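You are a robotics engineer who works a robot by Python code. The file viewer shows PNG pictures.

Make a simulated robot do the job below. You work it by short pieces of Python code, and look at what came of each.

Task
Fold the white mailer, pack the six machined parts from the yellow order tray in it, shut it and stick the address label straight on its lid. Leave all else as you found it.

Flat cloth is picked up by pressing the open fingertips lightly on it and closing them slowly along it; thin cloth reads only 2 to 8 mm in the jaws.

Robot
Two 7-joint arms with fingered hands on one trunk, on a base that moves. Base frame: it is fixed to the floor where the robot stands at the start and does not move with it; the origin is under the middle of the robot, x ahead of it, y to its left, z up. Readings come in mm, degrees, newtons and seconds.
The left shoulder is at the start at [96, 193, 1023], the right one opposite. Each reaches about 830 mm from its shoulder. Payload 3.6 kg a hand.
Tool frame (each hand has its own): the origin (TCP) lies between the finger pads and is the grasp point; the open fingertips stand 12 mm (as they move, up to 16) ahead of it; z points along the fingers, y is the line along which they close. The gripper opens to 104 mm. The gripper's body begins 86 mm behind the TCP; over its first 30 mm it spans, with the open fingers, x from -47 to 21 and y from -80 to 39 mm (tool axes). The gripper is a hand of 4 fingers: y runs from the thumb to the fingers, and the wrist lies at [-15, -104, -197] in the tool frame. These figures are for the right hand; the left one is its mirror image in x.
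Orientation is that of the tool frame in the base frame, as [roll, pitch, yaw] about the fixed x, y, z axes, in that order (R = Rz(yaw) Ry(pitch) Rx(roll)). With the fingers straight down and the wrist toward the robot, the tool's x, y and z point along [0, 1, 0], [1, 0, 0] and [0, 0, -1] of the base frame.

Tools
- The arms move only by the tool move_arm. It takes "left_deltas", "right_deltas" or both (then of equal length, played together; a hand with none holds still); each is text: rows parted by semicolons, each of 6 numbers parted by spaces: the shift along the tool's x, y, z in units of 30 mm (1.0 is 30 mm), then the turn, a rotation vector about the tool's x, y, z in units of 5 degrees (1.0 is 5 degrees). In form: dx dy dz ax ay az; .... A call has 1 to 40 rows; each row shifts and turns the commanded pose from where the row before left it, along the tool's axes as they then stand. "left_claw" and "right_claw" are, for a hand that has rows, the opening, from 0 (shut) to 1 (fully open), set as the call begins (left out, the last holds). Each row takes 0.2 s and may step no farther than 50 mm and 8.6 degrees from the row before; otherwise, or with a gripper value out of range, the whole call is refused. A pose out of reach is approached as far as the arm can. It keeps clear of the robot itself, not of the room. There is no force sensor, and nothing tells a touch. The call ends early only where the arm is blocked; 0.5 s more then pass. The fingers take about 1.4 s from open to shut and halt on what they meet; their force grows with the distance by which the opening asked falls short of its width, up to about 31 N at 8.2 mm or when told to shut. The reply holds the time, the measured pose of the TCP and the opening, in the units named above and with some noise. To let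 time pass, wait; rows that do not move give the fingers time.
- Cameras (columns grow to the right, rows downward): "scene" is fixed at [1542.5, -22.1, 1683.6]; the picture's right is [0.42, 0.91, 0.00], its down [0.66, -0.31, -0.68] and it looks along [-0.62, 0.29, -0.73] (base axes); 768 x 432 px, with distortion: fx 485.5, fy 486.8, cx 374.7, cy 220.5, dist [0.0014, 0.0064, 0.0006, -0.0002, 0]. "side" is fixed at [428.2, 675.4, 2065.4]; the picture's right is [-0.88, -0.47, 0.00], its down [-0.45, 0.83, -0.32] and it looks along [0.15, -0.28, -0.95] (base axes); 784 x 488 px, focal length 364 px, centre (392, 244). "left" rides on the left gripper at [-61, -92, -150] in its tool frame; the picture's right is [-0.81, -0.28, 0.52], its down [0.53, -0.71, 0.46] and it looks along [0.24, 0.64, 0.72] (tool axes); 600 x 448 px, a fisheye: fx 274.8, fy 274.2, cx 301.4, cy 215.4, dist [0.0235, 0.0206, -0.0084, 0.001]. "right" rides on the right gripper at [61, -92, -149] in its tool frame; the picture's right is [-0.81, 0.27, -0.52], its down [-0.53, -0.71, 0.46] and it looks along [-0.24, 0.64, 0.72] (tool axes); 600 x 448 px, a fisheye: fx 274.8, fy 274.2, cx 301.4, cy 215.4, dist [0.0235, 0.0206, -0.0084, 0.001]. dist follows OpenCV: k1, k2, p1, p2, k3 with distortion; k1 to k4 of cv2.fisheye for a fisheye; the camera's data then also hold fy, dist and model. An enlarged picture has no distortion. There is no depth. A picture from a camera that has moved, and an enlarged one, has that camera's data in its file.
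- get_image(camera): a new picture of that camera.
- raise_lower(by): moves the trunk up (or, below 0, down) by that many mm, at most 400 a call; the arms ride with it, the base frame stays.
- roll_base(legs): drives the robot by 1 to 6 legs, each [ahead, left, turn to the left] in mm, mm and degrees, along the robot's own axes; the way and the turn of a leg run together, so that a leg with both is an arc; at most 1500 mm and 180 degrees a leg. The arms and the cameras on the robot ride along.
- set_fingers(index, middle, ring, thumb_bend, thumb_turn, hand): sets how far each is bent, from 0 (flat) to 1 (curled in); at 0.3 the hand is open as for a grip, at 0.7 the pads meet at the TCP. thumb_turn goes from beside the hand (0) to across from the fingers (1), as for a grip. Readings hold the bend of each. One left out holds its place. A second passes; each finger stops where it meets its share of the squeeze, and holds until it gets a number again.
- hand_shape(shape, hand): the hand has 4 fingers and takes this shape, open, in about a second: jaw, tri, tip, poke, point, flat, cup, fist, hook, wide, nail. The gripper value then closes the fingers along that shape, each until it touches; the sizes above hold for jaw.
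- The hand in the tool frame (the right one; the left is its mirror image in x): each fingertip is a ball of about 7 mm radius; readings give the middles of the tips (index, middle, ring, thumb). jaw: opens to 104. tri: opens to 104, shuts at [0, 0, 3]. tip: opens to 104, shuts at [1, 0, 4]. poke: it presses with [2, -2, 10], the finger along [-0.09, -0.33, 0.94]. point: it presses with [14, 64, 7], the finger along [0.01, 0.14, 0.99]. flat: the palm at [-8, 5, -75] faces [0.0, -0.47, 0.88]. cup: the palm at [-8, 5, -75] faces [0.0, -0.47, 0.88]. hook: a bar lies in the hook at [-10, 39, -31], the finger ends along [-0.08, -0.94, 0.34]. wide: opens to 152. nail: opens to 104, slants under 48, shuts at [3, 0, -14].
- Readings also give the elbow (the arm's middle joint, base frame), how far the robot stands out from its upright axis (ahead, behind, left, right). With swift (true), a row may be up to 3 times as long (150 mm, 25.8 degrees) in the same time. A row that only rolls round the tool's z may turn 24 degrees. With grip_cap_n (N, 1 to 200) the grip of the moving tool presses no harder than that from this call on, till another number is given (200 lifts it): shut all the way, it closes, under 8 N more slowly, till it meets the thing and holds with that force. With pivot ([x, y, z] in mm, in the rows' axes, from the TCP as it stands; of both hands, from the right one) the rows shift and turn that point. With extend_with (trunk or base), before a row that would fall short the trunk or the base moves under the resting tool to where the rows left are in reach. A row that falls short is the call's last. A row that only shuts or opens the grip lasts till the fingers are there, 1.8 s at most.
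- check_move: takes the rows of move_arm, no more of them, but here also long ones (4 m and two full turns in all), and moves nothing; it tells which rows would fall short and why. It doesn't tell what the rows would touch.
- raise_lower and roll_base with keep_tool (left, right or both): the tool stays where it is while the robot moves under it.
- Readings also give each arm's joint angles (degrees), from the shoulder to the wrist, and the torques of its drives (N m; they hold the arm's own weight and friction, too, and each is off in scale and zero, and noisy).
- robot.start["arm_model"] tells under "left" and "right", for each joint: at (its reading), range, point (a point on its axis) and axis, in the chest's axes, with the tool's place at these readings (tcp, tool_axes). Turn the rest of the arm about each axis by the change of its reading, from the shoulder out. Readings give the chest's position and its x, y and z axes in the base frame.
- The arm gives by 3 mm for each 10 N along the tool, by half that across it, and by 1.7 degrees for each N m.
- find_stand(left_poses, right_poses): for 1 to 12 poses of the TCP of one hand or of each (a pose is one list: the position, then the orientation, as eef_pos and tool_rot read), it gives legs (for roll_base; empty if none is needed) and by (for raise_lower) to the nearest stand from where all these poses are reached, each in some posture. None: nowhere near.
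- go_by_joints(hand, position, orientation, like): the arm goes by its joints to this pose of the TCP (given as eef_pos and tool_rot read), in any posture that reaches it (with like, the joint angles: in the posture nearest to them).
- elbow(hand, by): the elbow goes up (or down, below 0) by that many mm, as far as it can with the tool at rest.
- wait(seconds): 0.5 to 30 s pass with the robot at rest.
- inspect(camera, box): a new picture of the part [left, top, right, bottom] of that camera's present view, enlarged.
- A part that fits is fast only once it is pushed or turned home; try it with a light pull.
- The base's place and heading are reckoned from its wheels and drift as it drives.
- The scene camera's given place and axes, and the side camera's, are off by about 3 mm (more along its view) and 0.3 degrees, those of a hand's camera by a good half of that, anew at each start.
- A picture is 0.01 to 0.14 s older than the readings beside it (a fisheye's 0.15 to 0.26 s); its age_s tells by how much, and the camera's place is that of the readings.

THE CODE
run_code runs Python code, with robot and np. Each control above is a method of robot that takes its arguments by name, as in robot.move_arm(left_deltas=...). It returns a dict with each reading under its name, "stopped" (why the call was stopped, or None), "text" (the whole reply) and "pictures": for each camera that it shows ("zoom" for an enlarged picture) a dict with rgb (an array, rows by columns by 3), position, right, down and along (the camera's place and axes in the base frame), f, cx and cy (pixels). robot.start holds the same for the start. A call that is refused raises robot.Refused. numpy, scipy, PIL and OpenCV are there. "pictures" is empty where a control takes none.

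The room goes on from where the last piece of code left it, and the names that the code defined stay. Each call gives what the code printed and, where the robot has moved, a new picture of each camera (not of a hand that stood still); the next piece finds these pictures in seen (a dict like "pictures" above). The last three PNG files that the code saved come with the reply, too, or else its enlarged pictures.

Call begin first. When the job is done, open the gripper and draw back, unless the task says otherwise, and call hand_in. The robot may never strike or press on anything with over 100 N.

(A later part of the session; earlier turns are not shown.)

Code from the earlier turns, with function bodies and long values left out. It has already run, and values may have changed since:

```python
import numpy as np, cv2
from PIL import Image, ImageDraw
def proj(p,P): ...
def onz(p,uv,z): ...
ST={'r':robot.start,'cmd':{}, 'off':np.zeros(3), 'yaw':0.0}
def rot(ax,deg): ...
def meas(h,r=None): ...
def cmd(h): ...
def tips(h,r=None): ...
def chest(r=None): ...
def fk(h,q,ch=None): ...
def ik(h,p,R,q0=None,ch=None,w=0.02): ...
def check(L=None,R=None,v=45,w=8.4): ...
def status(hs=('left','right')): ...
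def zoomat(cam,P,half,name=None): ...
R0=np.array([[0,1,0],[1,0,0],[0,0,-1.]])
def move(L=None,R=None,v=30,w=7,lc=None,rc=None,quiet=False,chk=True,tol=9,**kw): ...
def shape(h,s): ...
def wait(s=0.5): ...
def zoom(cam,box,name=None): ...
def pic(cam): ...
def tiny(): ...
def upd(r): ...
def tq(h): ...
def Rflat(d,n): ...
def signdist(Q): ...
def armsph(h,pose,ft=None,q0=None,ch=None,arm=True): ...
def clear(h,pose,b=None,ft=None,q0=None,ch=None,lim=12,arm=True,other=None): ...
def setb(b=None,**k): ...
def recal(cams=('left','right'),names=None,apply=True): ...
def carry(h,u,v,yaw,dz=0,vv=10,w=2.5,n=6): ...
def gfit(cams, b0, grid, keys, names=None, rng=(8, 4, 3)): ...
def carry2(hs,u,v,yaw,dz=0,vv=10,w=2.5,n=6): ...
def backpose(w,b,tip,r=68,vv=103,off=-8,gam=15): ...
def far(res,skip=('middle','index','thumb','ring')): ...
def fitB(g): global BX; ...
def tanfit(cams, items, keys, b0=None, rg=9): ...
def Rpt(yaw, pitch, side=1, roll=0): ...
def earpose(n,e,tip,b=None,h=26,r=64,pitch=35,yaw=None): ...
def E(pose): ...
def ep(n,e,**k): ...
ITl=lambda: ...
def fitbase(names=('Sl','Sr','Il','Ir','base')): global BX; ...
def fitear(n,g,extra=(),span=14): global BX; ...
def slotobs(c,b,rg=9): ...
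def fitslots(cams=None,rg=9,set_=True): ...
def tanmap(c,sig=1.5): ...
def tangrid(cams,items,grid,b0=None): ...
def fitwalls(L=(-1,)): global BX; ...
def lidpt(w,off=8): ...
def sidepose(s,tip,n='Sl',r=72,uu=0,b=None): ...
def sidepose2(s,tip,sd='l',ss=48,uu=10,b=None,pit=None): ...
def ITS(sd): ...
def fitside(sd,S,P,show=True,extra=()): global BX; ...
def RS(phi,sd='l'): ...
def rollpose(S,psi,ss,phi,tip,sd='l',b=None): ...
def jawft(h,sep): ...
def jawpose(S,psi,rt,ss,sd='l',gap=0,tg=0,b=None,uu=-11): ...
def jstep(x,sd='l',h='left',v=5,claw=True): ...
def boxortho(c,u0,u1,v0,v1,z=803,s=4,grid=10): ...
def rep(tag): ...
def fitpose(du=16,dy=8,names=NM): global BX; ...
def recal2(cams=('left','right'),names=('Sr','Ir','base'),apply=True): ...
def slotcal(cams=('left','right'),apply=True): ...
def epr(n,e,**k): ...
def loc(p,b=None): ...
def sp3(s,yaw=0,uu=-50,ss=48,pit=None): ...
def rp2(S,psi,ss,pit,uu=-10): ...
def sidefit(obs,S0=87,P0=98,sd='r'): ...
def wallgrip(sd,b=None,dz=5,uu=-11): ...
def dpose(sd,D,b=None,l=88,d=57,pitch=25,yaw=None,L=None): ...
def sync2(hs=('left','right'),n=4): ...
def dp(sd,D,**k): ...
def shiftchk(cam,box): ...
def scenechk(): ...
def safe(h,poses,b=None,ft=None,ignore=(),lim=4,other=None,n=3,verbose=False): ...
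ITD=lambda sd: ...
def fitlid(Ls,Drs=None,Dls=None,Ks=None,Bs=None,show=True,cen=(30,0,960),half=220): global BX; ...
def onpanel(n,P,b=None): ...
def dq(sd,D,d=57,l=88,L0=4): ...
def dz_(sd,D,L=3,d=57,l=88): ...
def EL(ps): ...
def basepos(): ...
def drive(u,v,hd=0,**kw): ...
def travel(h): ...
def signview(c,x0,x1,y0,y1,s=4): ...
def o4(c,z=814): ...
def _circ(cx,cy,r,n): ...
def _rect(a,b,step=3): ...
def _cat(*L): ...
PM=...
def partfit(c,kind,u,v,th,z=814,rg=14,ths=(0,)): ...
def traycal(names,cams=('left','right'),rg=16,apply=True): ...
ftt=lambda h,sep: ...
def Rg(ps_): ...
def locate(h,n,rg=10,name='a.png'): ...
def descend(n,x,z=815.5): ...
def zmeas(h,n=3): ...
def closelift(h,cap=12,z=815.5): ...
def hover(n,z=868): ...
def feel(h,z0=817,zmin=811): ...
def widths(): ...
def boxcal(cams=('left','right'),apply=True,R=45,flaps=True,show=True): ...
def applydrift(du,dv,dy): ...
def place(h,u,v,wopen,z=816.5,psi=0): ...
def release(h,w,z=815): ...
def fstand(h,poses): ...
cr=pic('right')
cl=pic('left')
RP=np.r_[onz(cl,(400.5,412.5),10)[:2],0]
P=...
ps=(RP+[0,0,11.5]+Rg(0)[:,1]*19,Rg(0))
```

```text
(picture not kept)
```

```python
def ringloc(h,P,zt,rg=10,name='a.png'):
    c=zoomat(h,[P[0],P[1],zt],70); x,sc=partfit(c,'ring',P[0],P[1],0,z=zt,rg=rg); print('ring at',x[:2],'d',x[:2]-P[:2],'score %.1f'%sc)
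    I=Image.fromarray(c['rgb']); D=ImageDraw.Draw(I); Q=PM['ring'][0]+x[:2]
    for a_,b_ in proj(c,np.c_[Q,np.full(len(Q),zt)]): D.ellipse([a_-1,b_-1,a_+1,b_+1],fill=(0,255,255))
    I.save(name); return x[:2]
R=Rg(0)
move(L=[(RP+[50,0,220],R),(RP+[35,25,75],R)],v=22,lc=24/104,grip_cap_n=200)
x1=ringloc('left',RP,10); print(ST['r']['left_fingertips'])
```

```text
left t=958 p [  582.5 -1591.1    75.9] err [ 0.5 -1.3  0.9] 0.2deg w 22.2 q [37, 23, -16, 64, 14, -13, 13] elb [  275. -1574.   479.]
ring at [  544.  -1611.8] d [-3.  3.] score 2.7
[[-7.2, 18.9, 3.6], [8.8, 19.3, 3.6], [24.4, -6.9, -54.5], [-0.3, -20.2, 2.8]]
at 958 s; pictures: scene, left, side, a.png
```

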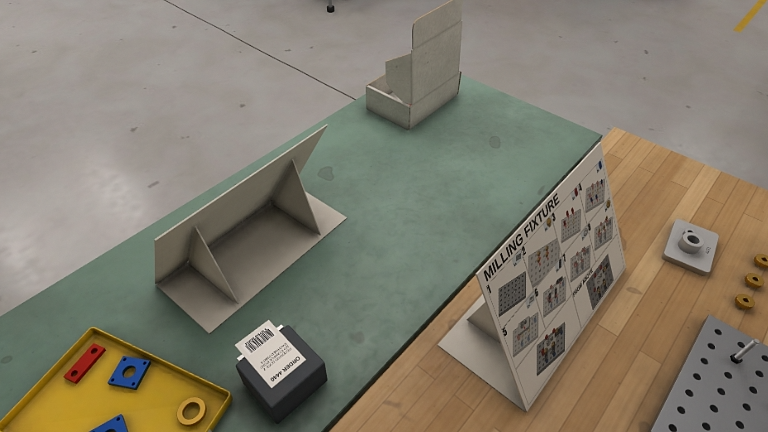

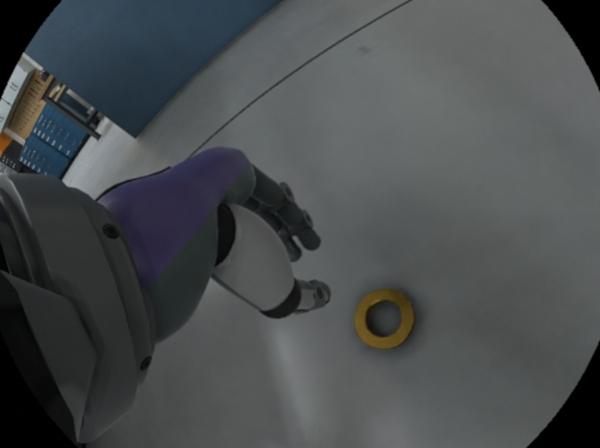

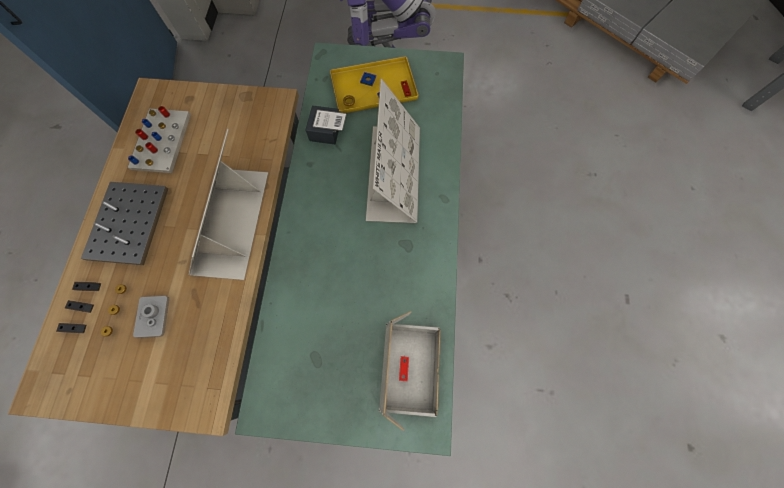

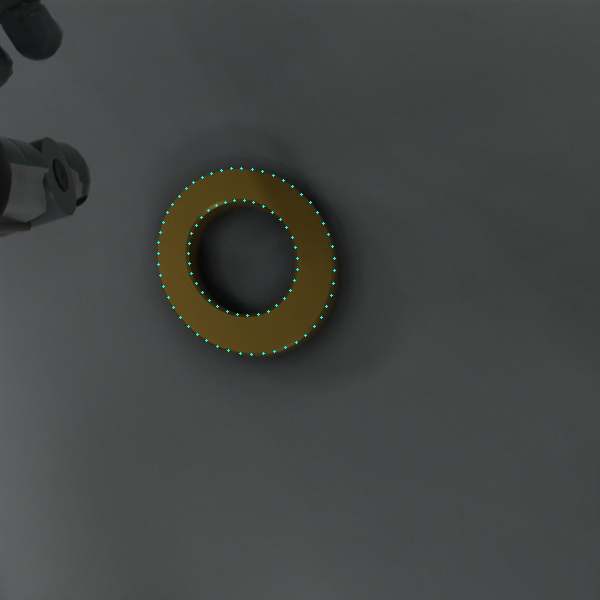

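```python
g=np.r_[x1,0]+R[:,1]*19.5
move(L=[(g+[0,0,50],R),(g+[0,0,30],R)],v=10)
x2=ringloc('left',np.r_[x1,0],10,rg=5); print(tips('left')[[0,1,3]])
```

```text
left t=960 p [  562.9 -1610.8    30.2] err [-0.7  0.9  0.2] 0.2deg w 22.2 q [42, 16, -18, 46, 11, -1, 12] elb [  300. -1608.   469.]
ring at [  544.  -1612.8] d [ 0. -1.] score 2.4
[[  581.8 -1618.     26.6]
 [  582.1 -1602.     26.6]
 [  542.7 -1611.2    27.4]]
at 959 s; pictures: scene, left, side, a.png
```

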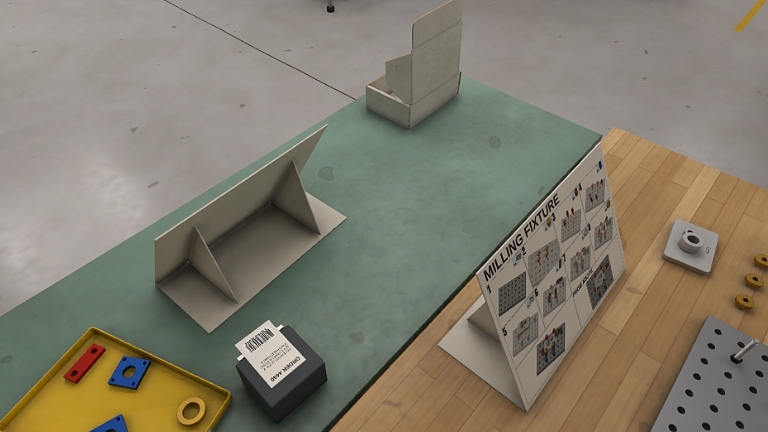

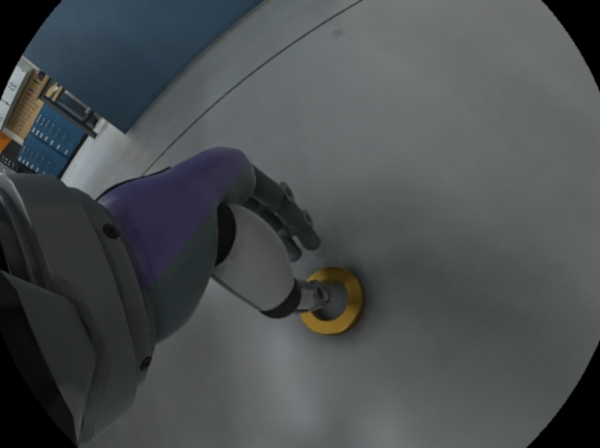

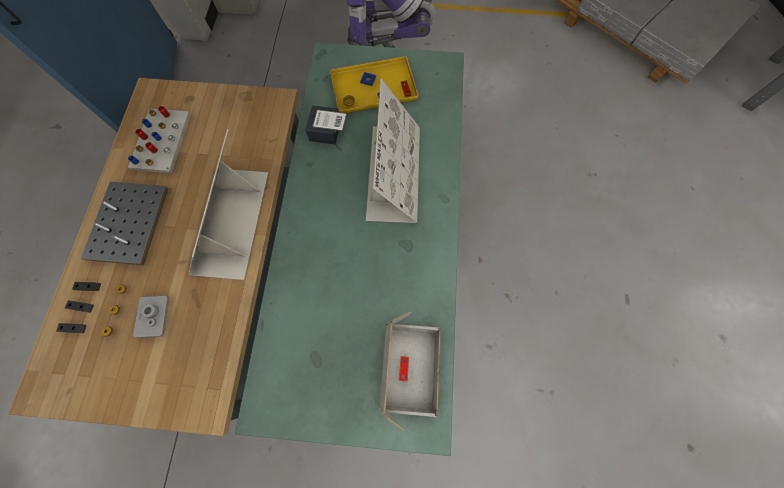

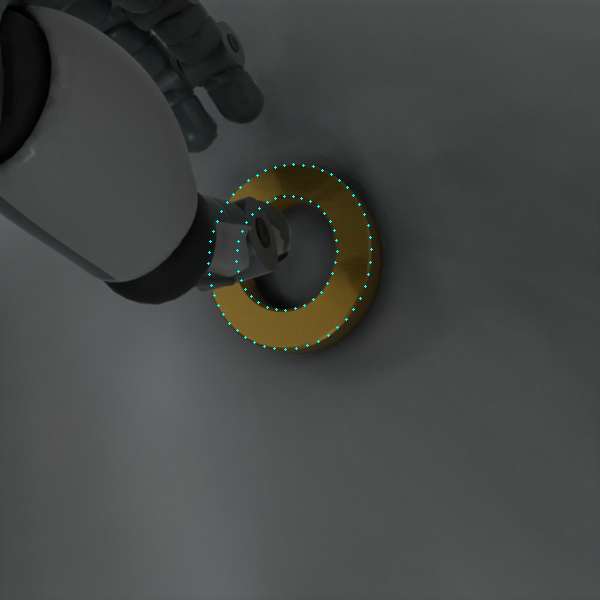

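```python
g=np.r_[x2,0]+R[:,1]*20
move(L=[(g+[0,0,16],R)],v=4)
m=feel('left',14.5,7)
p,R=cmd('left'); p=np.array([p[0],p[1],m+0.3])
move(L=[(p,R)],v=2,quiet=True)
zoomat('left',p,55,'c.png')
move(L=[(p,R)]*5,lc=0.0,grip_cap_n=16,quiet=True); wait(0.8)
print('closed',ST['r']['left_grip_width'],ST['r']['left_fingertips'],meas('left')[0]-p)
move(L=[(p+[0,0,8],R)],v=3,quiet=True); move(L=[(p+[0,0,30],R)],v=7,quiet=True); wait(1)
print('lifted',ST['r']['left_grip_width'],ST['r']['left_fingertips'])
zoomat('left',p+[0,0,25],55,'a.png'); wait(6); print('later',ST['r']['left_grip_width'],ST['r']['left_fingertips']); zoomat('left',p+[0,0,25],55,'b.png');
```

```text
left t=960 p [  563.1 -1612.8    17.2] err [-0.9 -0.   1.2] 0.3deg w 22.2 q [47, 15, -21, 37, 12, 4, 13] elb [  325. -1615.   471.]
14.5 14.9 [5.7 2. ] | 13.0 15.1 [5.5 2.1] | 
closed 2.3 [[-8.4, 4.9, 4.4], [8.6, 7.1, 2.1], [24.5, -6.0, -58.9], [-0.5, -4.7, 1.6]] [0.  0.6 1.7]
lifted 0.3 [[-7.5, 3.5, 3.5], [8.0, 3.2, 3.6], [25.5, -4.4, -66.0], [0.1, -1.3, 2.5]]
later 0.3 [[-7.5, 3.5, 3.5], [8.0, 3.2, 3.6], [25.5, -4.4, -66.0], [0.1, -1.3, 2.5]]
at 976 s; pictures: scene, left, side, c.png, a.png, b.png
```

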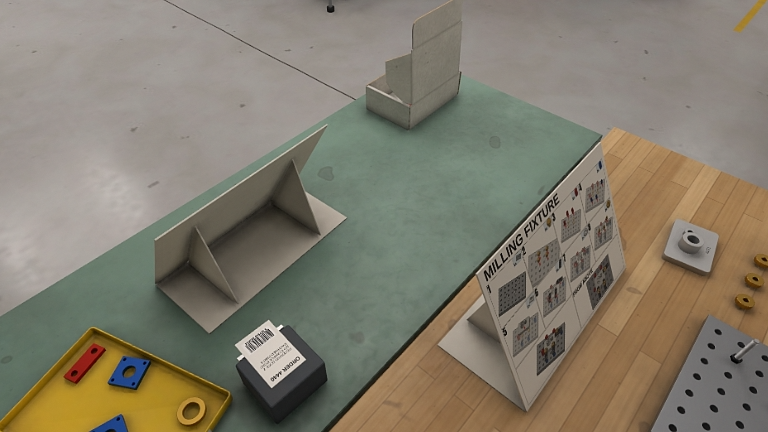

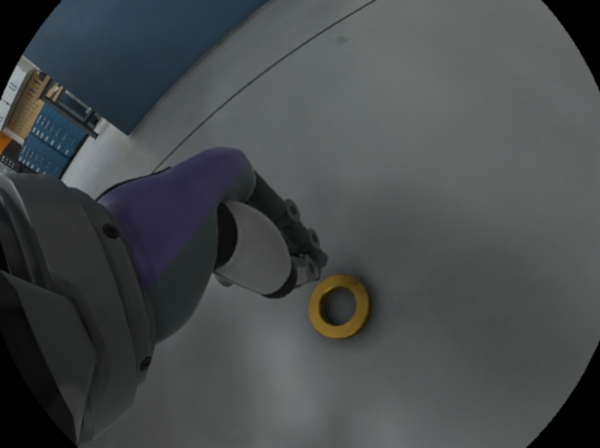

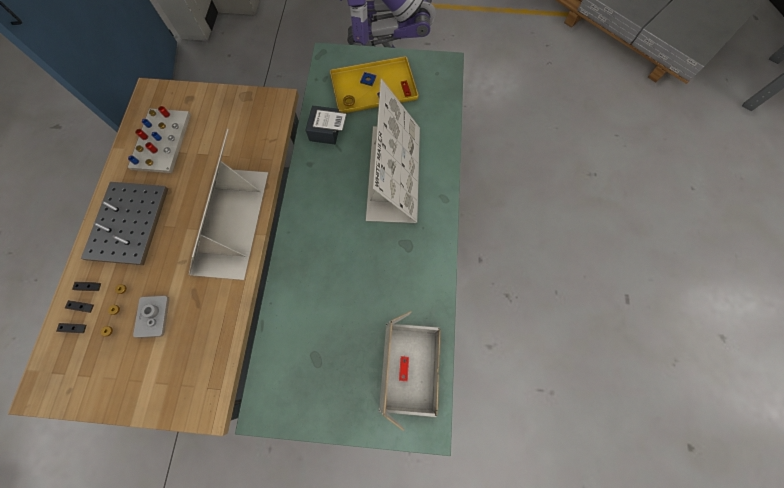

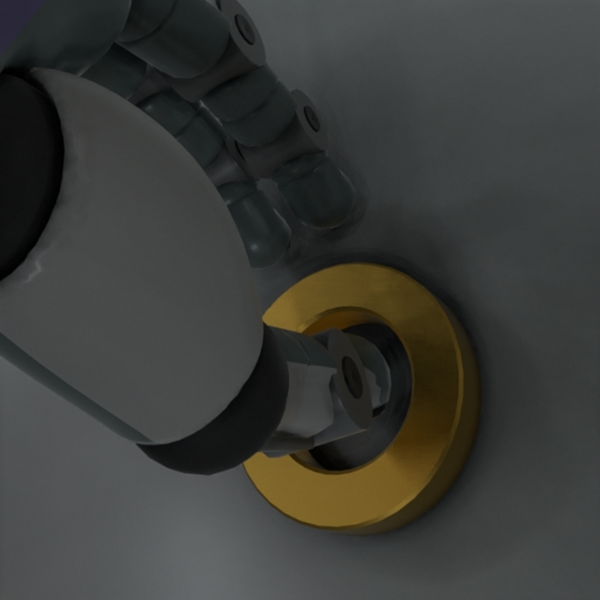

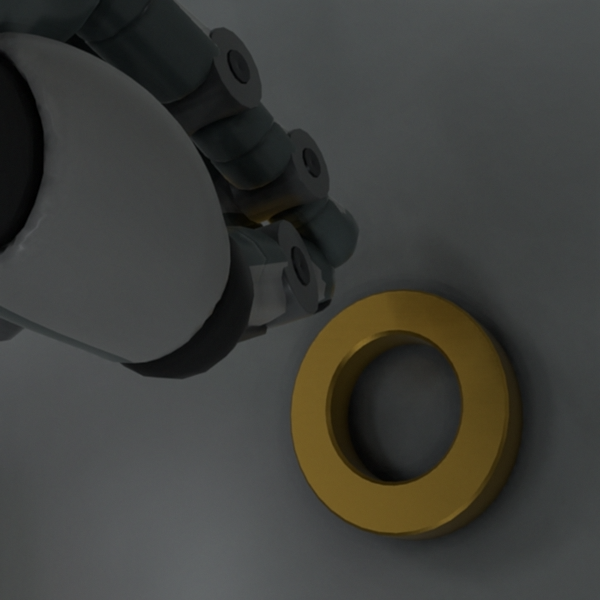

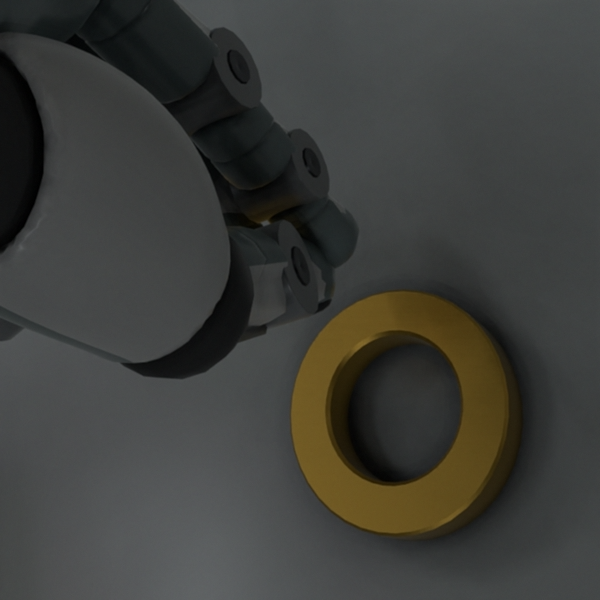

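```python
move(L=[cmd('left')]*4,lc=24/104,grip_cap_n=200,quiet=True); wait(0.6)
x2=ringloc('left',np.r_[x2,0],10,rg=10)
g=np.r_[x2,0]+R[:,1]*20
move(L=[(g+[0,0,30],R)],v=6,quiet=True); move(L=[(g+[0,0,15],R)],v=4,quiet=True)
for z in (13,11,9,7):
    move(L=[(g+[0,0,z],R)],v=2,quiet=True); Z=[];T_=[]
    for i in range(4): wait(0.5); Z.append(meas('left')[0]); T_.append(tq('left'))
    print(z,np.mean(Z,0)-g,np.mean(T_,0).round(2),np.array(ST['r']['left_fingertips'])[[0,1,3]].ravel())
    if np.mean(Z,0)[2]-z>3: break
zoomat('left',g+[0,0,8],55,'b.png');
```

```text
ring at [  544.  -1612.3] d [0.  0.5] score 2.5
13 [ 0.3 -0.5 14.2] [ 5.6  4.   1.3  1.9 -0.1  0.6  0.1] [ -8.9  19.1   3.9   8.7  18.7   3.9   0.1 -20.4   3. ]
11 [ 0.7 -0.  11.9] [ 5.5  4.   1.2  2.  -0.1  0.5  0. ] [ -8.9  19.1   3.9   8.7  18.7   3.9   0.1 -19.7   2.6]
9 [ 0.8  0.3 12. ] [ 5.4  3.2  0.5  1.1 -0.1  0.2  0.1] [ -9.6  16.8   2.8   8.8  17.3   3.3   0.1 -19.4   2.6]
at 989 s; pictures: scene, left, side, a.png, b.png
```

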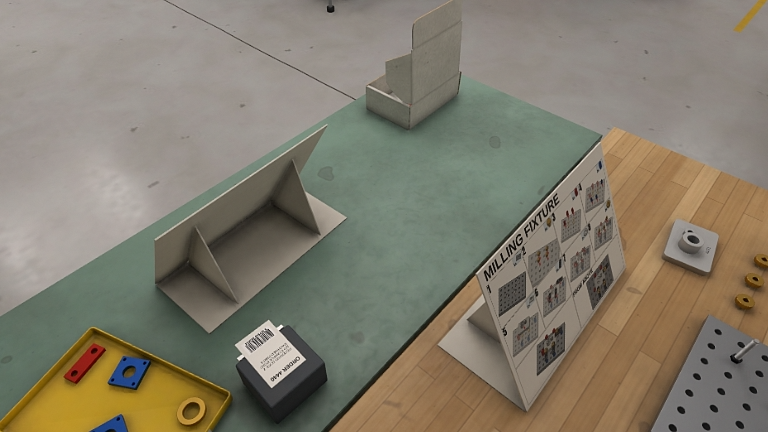

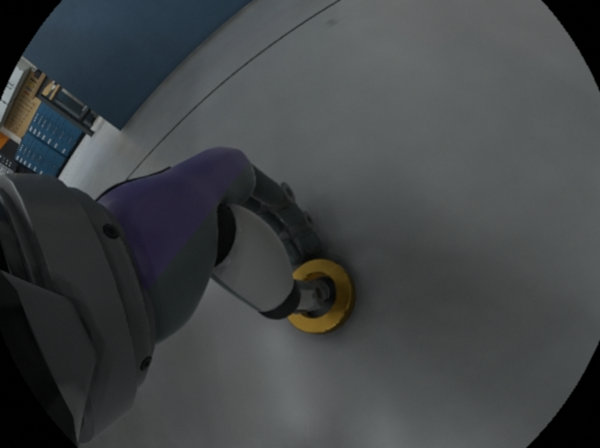

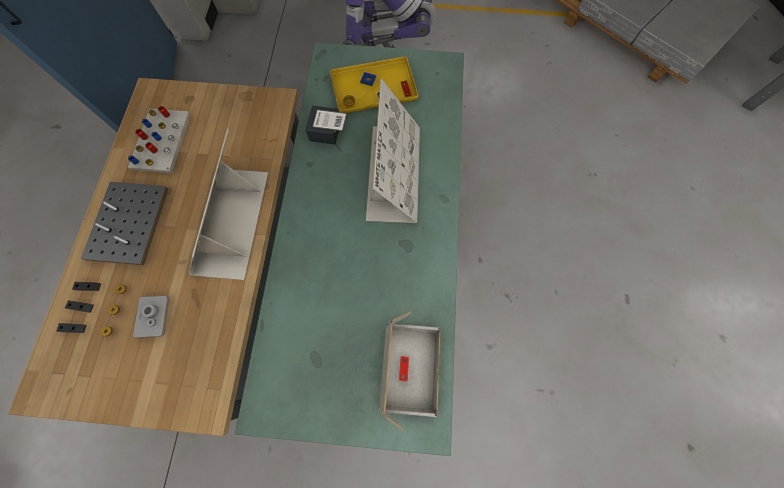

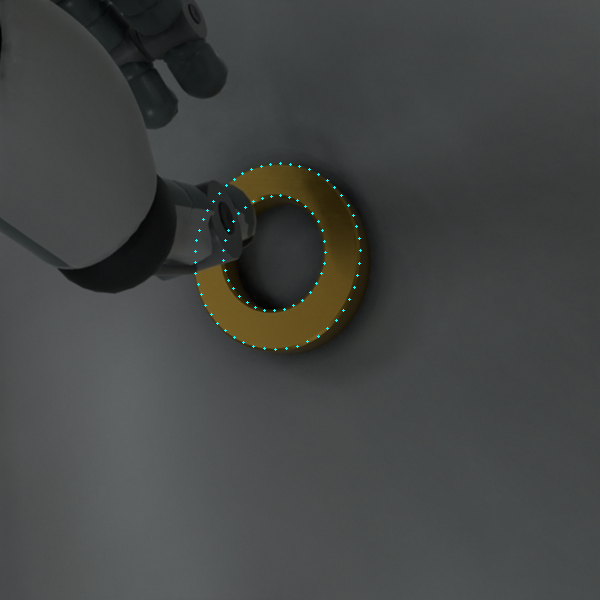

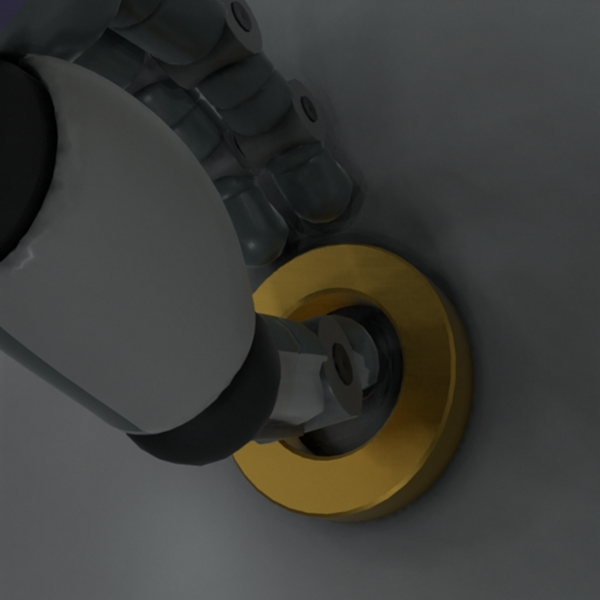

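```python
p=g+[0,0,10]
move(L=[(p,R)],v=2,quiet=True)
move(L=[(p,R)]*5,lc=0.0,grip_cap_n=16,quiet=True); wait(0.8)
print('closed',ST['r']['left_grip_width'],ST['r']['left_fingertips'],meas('left')[0]-p)
zoomat('left',p,55,'c.png')
move(L=[(p+[0,0,8],R)],v=2,quiet=True); move(L=[(p+[0,0,35],R)],v=6,quiet=True); wait(1)
print('lifted',ST['r']['left_grip_width'],ST['r']['left_fingertips'])
zoomat('left',p+[0,0,35],55,'a.png'); wait(8); print('later',ST['r']['left_grip_width'],ST['r']['left_fingertips']); zoomat('left',p+[0,0,35],55,'b.png');
```

```text
closed 0.0 [[-7.4, 2.3, 4.4], [9.2, 4.5, 2.8], [25.3, -5.9, -63.5], [0.8, -15.2, 3.2]] [-2.4  0.7  2.7]
lifted 0.0 [[-8.7, 2.2, 4.8], [8.6, 3.9, 1.6], [25.0, -4.5, -65.4], [0.6, -14.7, 3.9]]
later 0.0 [[-8.7, 2.2, 4.8], [8.6, 3.9, 1.6], [25.0, -4.5, -65.4], [0.2, -13.9, 3.4]]
at 1003 s; pictures: scene, left, side, c.png, a.png, b.png
```

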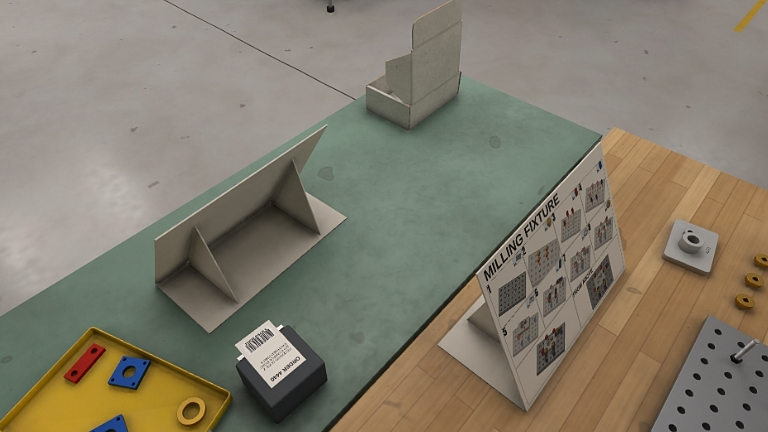

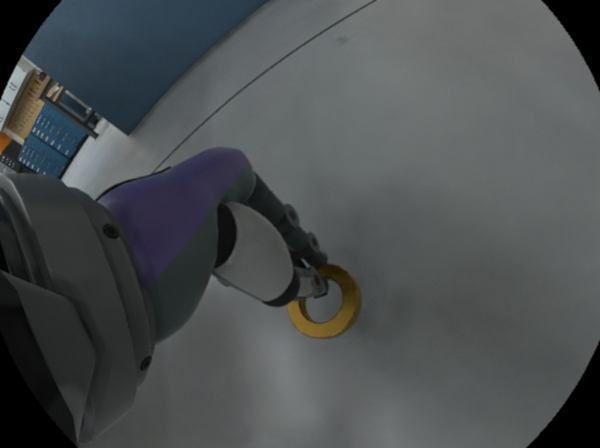

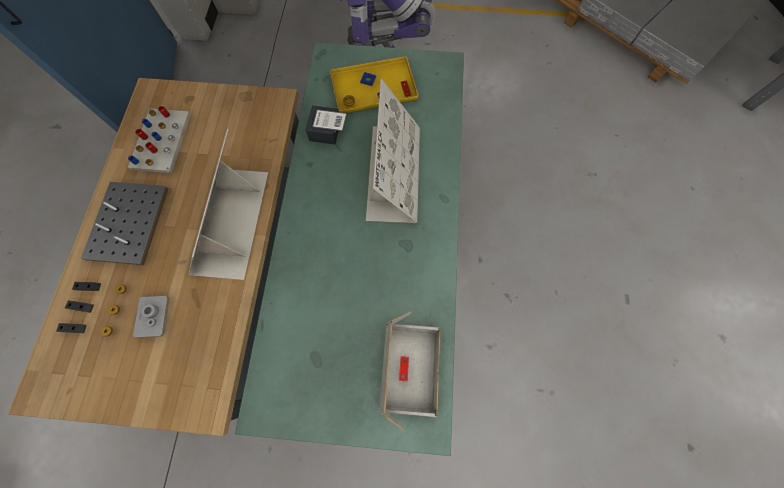

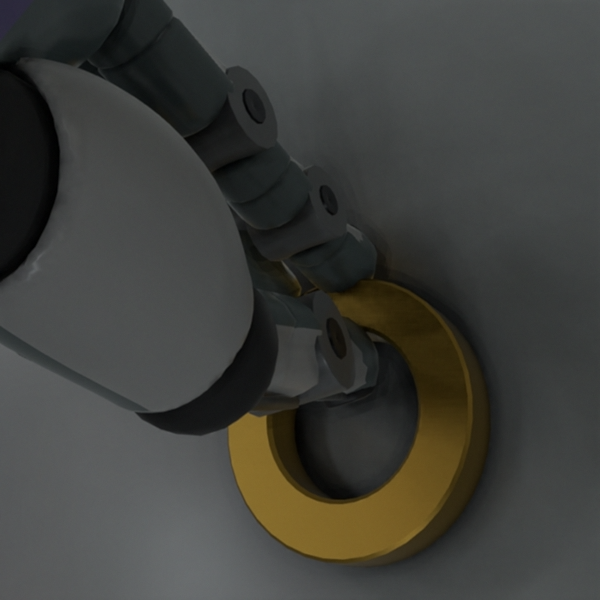

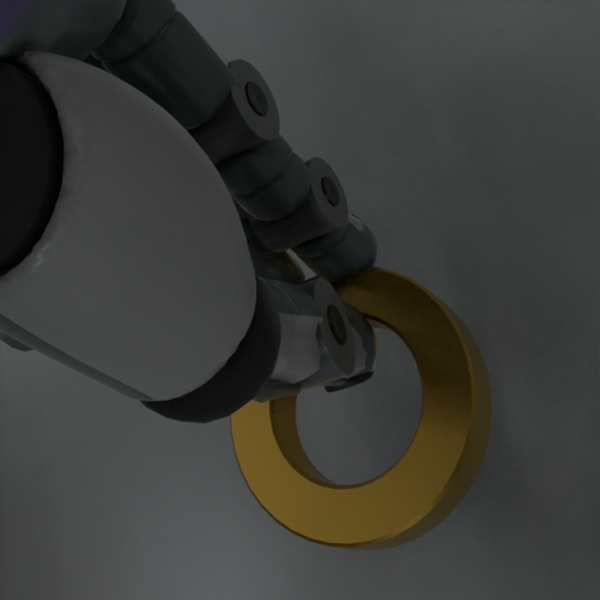

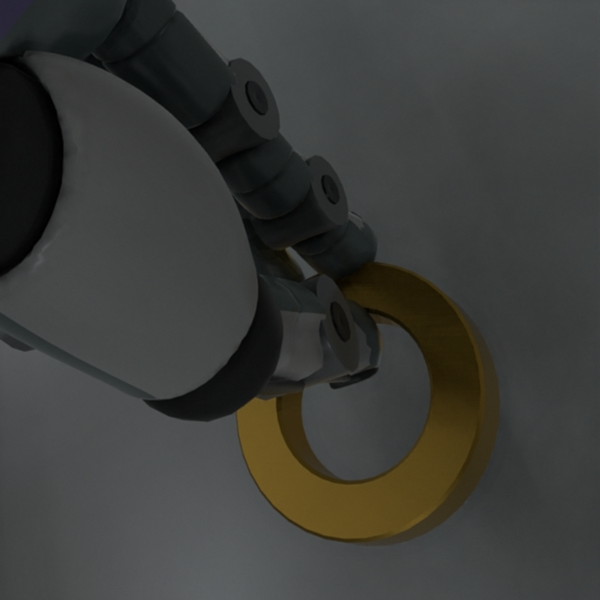

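```python
def ringpose(h,x0=None,show=None):
    # ring pose in the tool frame from the top-face circles
    p,R=meas(h); c=zoom(h,[270,235,400,365] if h=='left' else [200,235,330,365])
    f=c['rgb'].astype(np.float32); return c,f
ims=[]
for i in range(4):
    c,f=ringpose('left'); ims.append(c['rgb']); print(ST['r']['time'],np.array(ST['r']['left_fingertips'])[[0,1,3]].ravel())
    if i<3: wait(10)
Image.fromarray(np.vstack([np.hstack(ims[:2]),np.hstack(ims[2:])])).resize((1000,1000)).save('a.png')
```

```text
1003.4 [ -8.7   2.2   4.8   8.6   3.9   1.6   0.2 -13.9   3.4]
1013.4 [ -7.4   2.3   3.7   9.5   4.7   2.5   3.2 -12.7   3.3]
1023.4 [ -5.8   4.6   5.3  10.    3.8   2.6   1.9 -12.2   4.3]
1033.4 [ -5.8   4.6   5.3  10.    3.8   2.6   1.9 -12.2   4.3]
at 1033 s; pictures: scene, side, a.png
```

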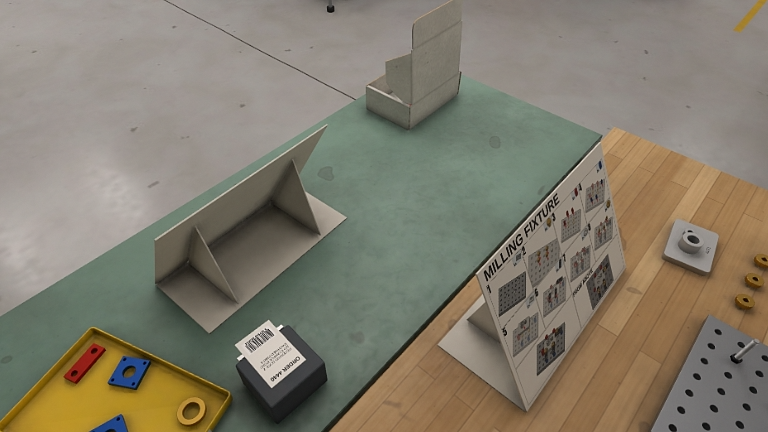

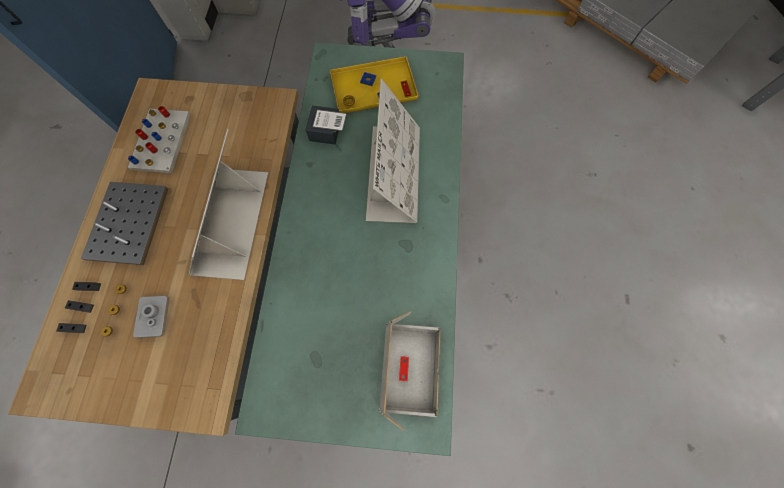

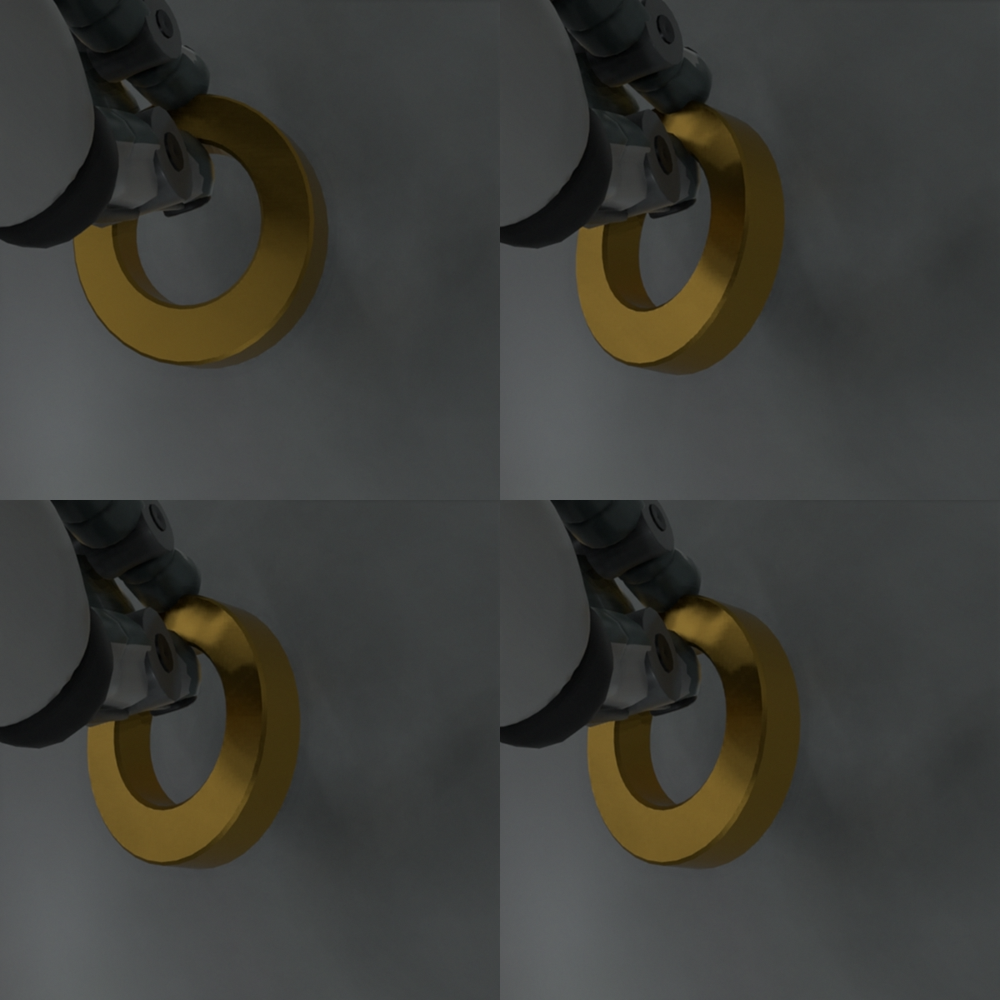

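```python
p,R=cmd('left'); ims=[ringpose('left')[0]['rgb']]
def ftl(h='left'): return np.array(ST['r'][h+'_fingertips'])[[0,1,3]].ravel()
move(L=[(p+[0,0,40],R),(p,R)]*3,v=45,quiet=True); ims.append(ringpose('left')[0]['rgb']); print(ftl())
move(L=[(p+[-25,0,15],R),(p+[15,0,15],R)]*3+[(p+[0,20,15],R),(p+[0,-20,15],R)]*3+[(p,R)],v=45,quiet=True); ims.append(ringpose('left')[0]['rgb']); print(ftl())
wait(20); ims.append(ringpose('left')[0]['rgb']); print(ftl())
Image.fromarray(np.vstack([np.hstack(ims[:2]),np.hstack(ims[2:])])).resize((1000,1000)).save('a.png')
```

```text
[-8.9  1.   4.1 10.2  2.2  1.2  2.  -3.7  1.9]
[-9.2  0.   4.5 10.2  2.2  1.2  2.  -3.7  1.9]
[-9.2  0.   4.5 10.2  2.2  1.2  2.  -3.7  1.9]
at 1058 s; pictures: scene, side, a.png
```

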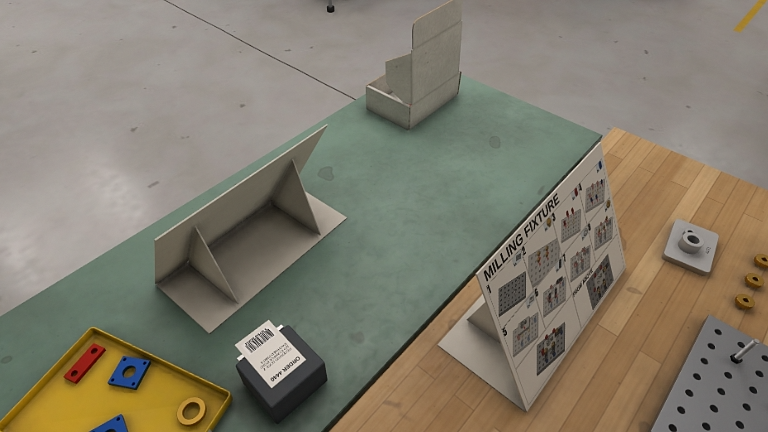

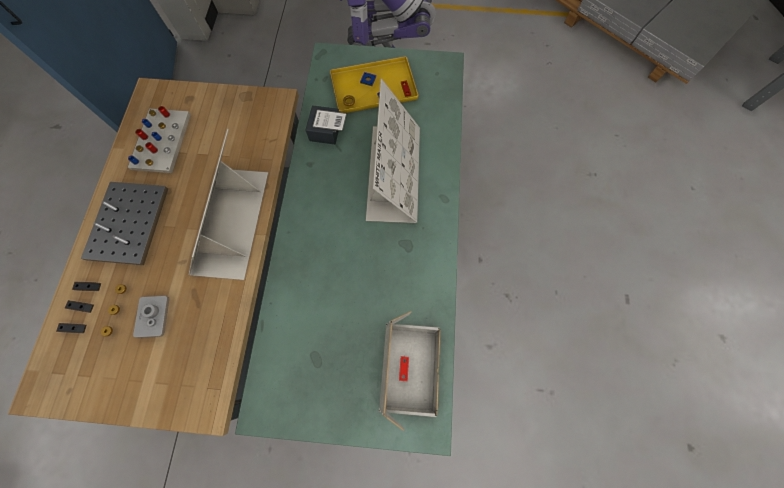

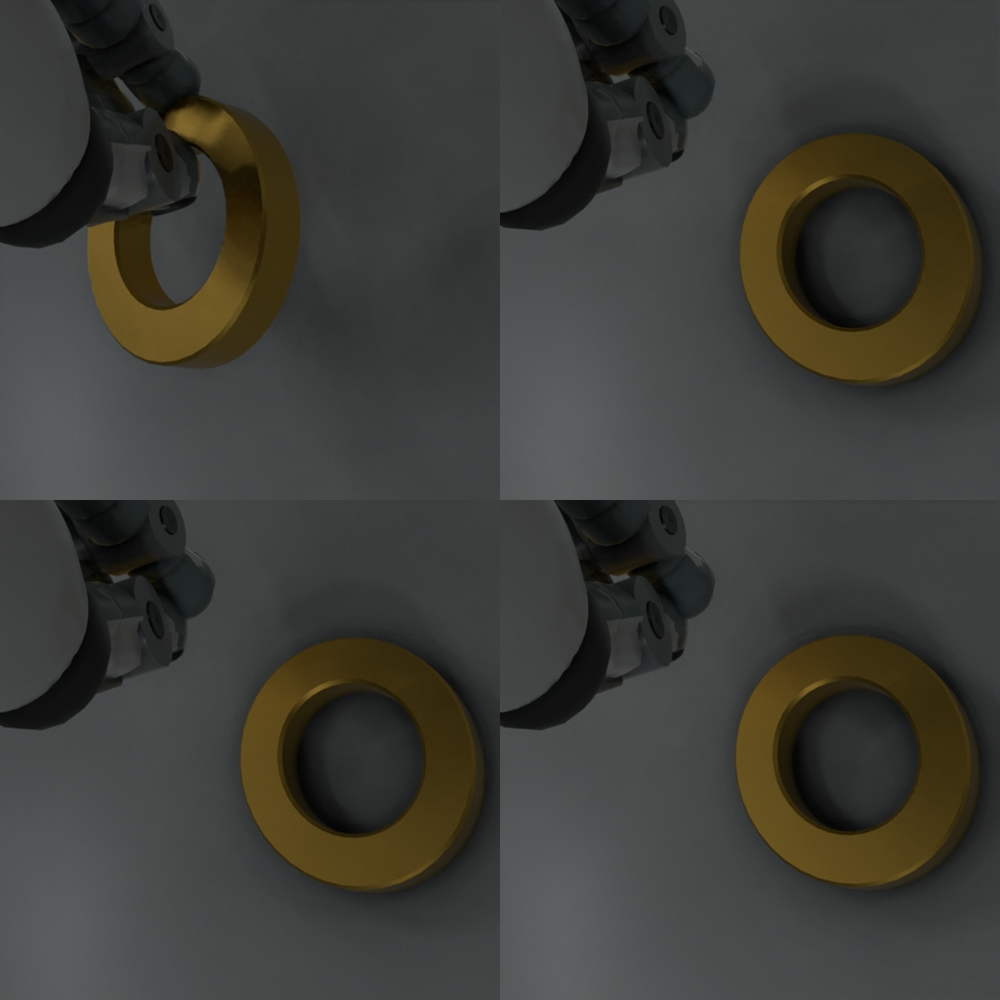

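```python
move(L=[(p+[0,0,40],R)],v=15,quiet=True)
shape('left','nail'); move(L=[cmd('left')]*6,lc=20/104,grip_cap_n=200,quiet=True); wait(0.8)
print(ST['r']['left_fingertips'],ST['r']['left_bend'],ST['r']['left_grip_width'])
c=pic('left'); uv=proj(c,np.r_[x2,10])
zoom('left',[230,190,390,350],'a.png')
RP=np.r_[x2,0]; x3=ringloc('left',RP+[-5,-12,0],10,rg=22,name='b.png')
print(proj(pic('right'),meas('left')[0]))
```

```text
[[-3.0, 16.9, -14.4], [8.9, -4.0, -46.5], [24.6, -7.7, -54.9], [-2.7, -18.5, -15.4]] [0.72, 0.93, 0.95, 0.5, 1.0] 20.1
ring at [  533.5 -1632.3] d [-5.5 -8. ] score 2.7
[-32.6 246.5]
at 1064 s; pictures: scene, left, side, a.png, b.png
```

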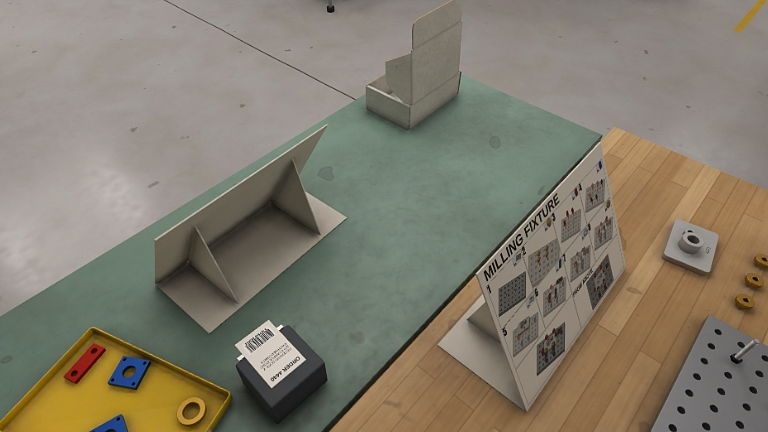

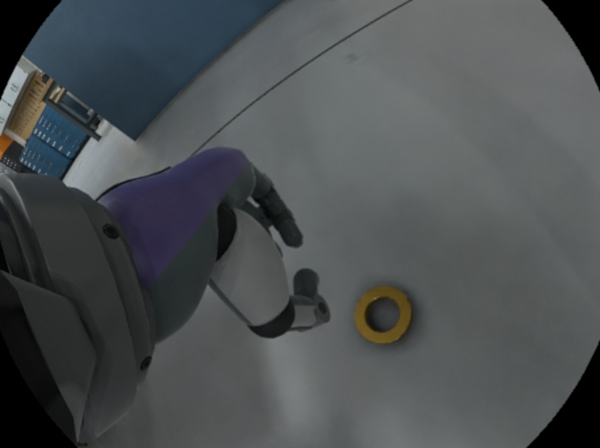

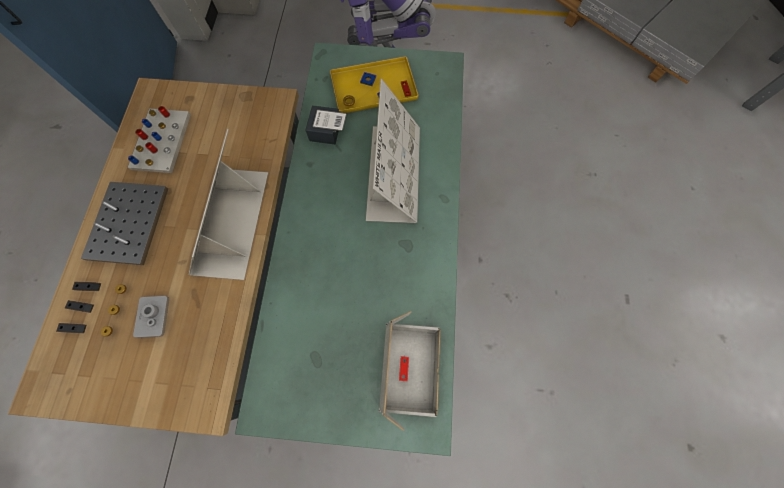

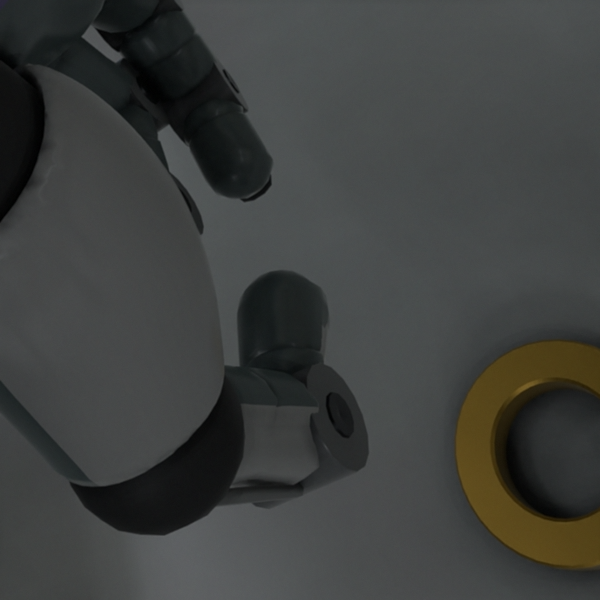

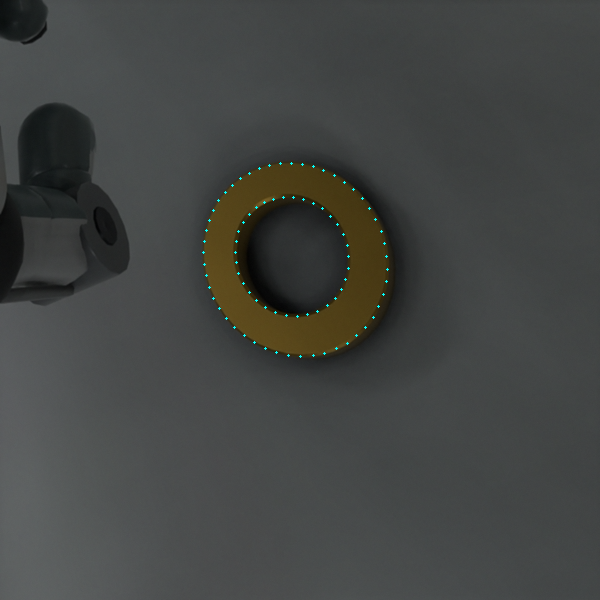

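```python
pr=(np.array([600,-1830,130.]),rot('z',60)@rot('y',-25)@R0)
print(check(R=[pr])[:300])
move(R=safe('right',[pr],lim=20,other=armsph('left',meas('left')),ignore=('table','SIGN')),v=25)
cl_=meas('left'); zoomat('right',cl_[0]+[0,0,25],60,'a.png');
```

```text
every row is in reach
right fingertips at the last pose, as now bent (base frame): [[1782.0, -771.0, 148.0], [1800.0, -773.0, 148.0], [1809.0, -850.0, 178.0], [1783.0, -862.0, 107.0]]
right t=1068 p [  601.1 -1832.1   130.7] err [ 1.1 -2.1  0.7] 0.5deg w 84.5 q [65, 18, -77, 56, 18, 17, 9] elb [  410. -2143.   487.]
at 1068 s; pictures: scene, right, side, a.png
```

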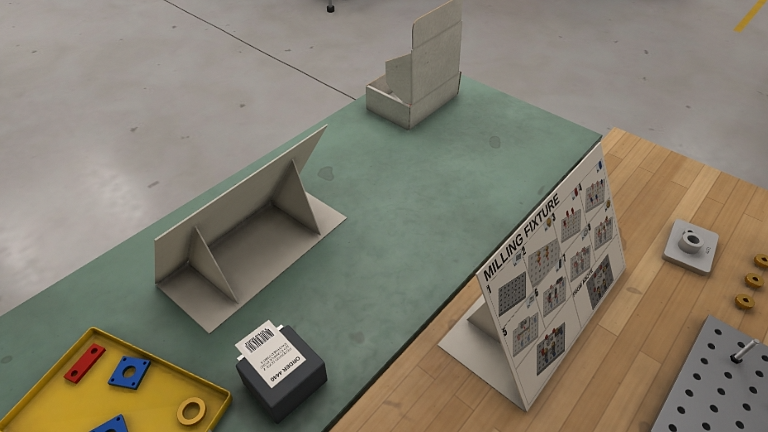

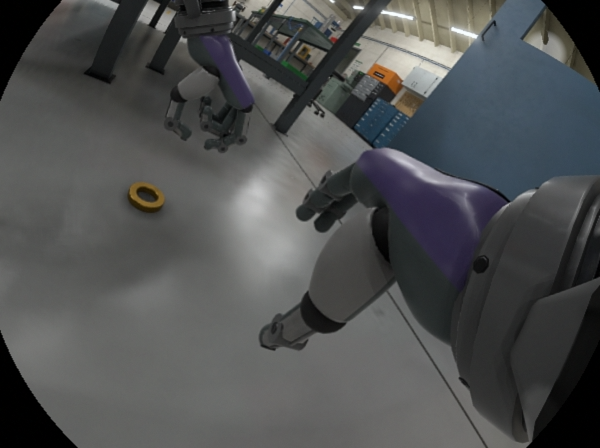

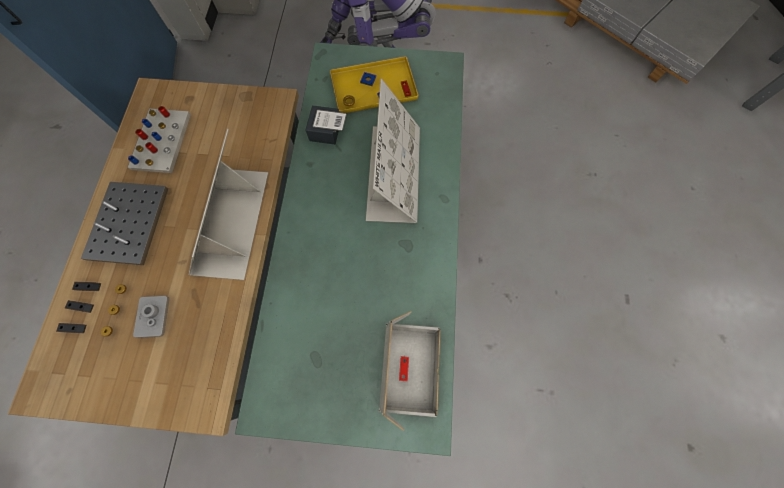

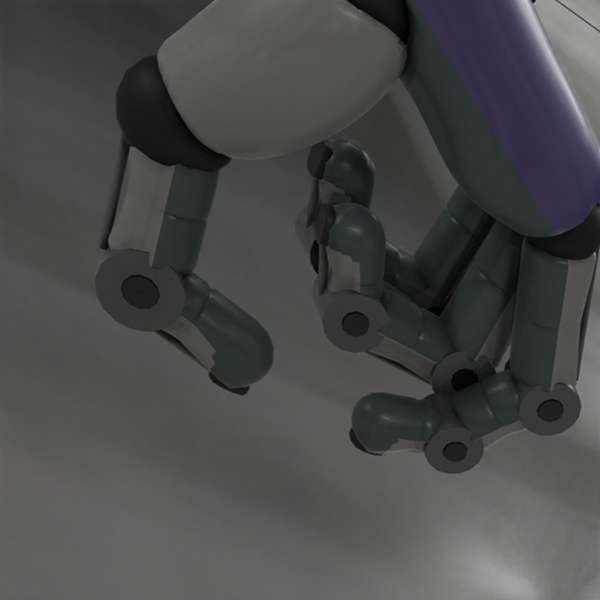

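```python
shape('left','tri'); move(L=[cmd('left')]*4,lc=62/104,grip_cap_n=200,quiet=True); wait(0.6)
R=Rg(0); g=np.r_[x3,0]
move(L=[(g+[8,0,60],R)],v=12,quiet=True); x3=ringloc('left',g,10,rg=5); g=np.r_[x3,0]+R[:,1]*0.6
move(L=[(g+[0,0,25],R)],v=8,quiet=True); move(L=[(g+[0,0,13],R)],v=3,quiet=True); move(L=[(g+[0,0,9],R)],v=2,quiet=True); wait(0.6)
print('down',meas('left')[0]-g,ftl(),tq('left'))
move(L=[(g+[0,0,9],R)]*4,lc=43/104,quiet=True); wait(1.2)
print('closed',ST['r']['left_grip_width'],meas('left')[0]-g,ftl(),tq('left'))
zoomat('right',g+[0,0,15],45,'a.png'); zoomat('left',g+[0,0,8],50,'b.png')
move(L=[(g+[0,0,22],R)],v=2,quiet=True); wait(1); print('lifted',ST['r']['left_grip_width'],ftl())
zoomat('right',g+[0,0,20],45,'c.png');
```

```text
ring at [  529.  -1636.3] d [-4.5 -4. ] score 2.5
down [ 2.   0.2 11.1] [ -8.7  38.    4.1   8.5  37.1   2.4  -0.3 -39.1   3.1] [ 3.7  2.6  0.7  1.7 -0.1  0.3  0.1]
closed 42.9 [ 1.9 -0.6 10.7] [ -8.8  26.8   4.1   9.4  30.4   3.9   0.8 -29.7   3. ] [ 1.8  2.9  0.5  1.3 -0.1 -0.1  0. ]
lifted 42.2 [ -8.8  27.4   4.2   8.4  29.7   4.3   0.8 -29.7   3. ]
at 1082 s; pictures: scene, left, side, a.png, b.png, c.png
```

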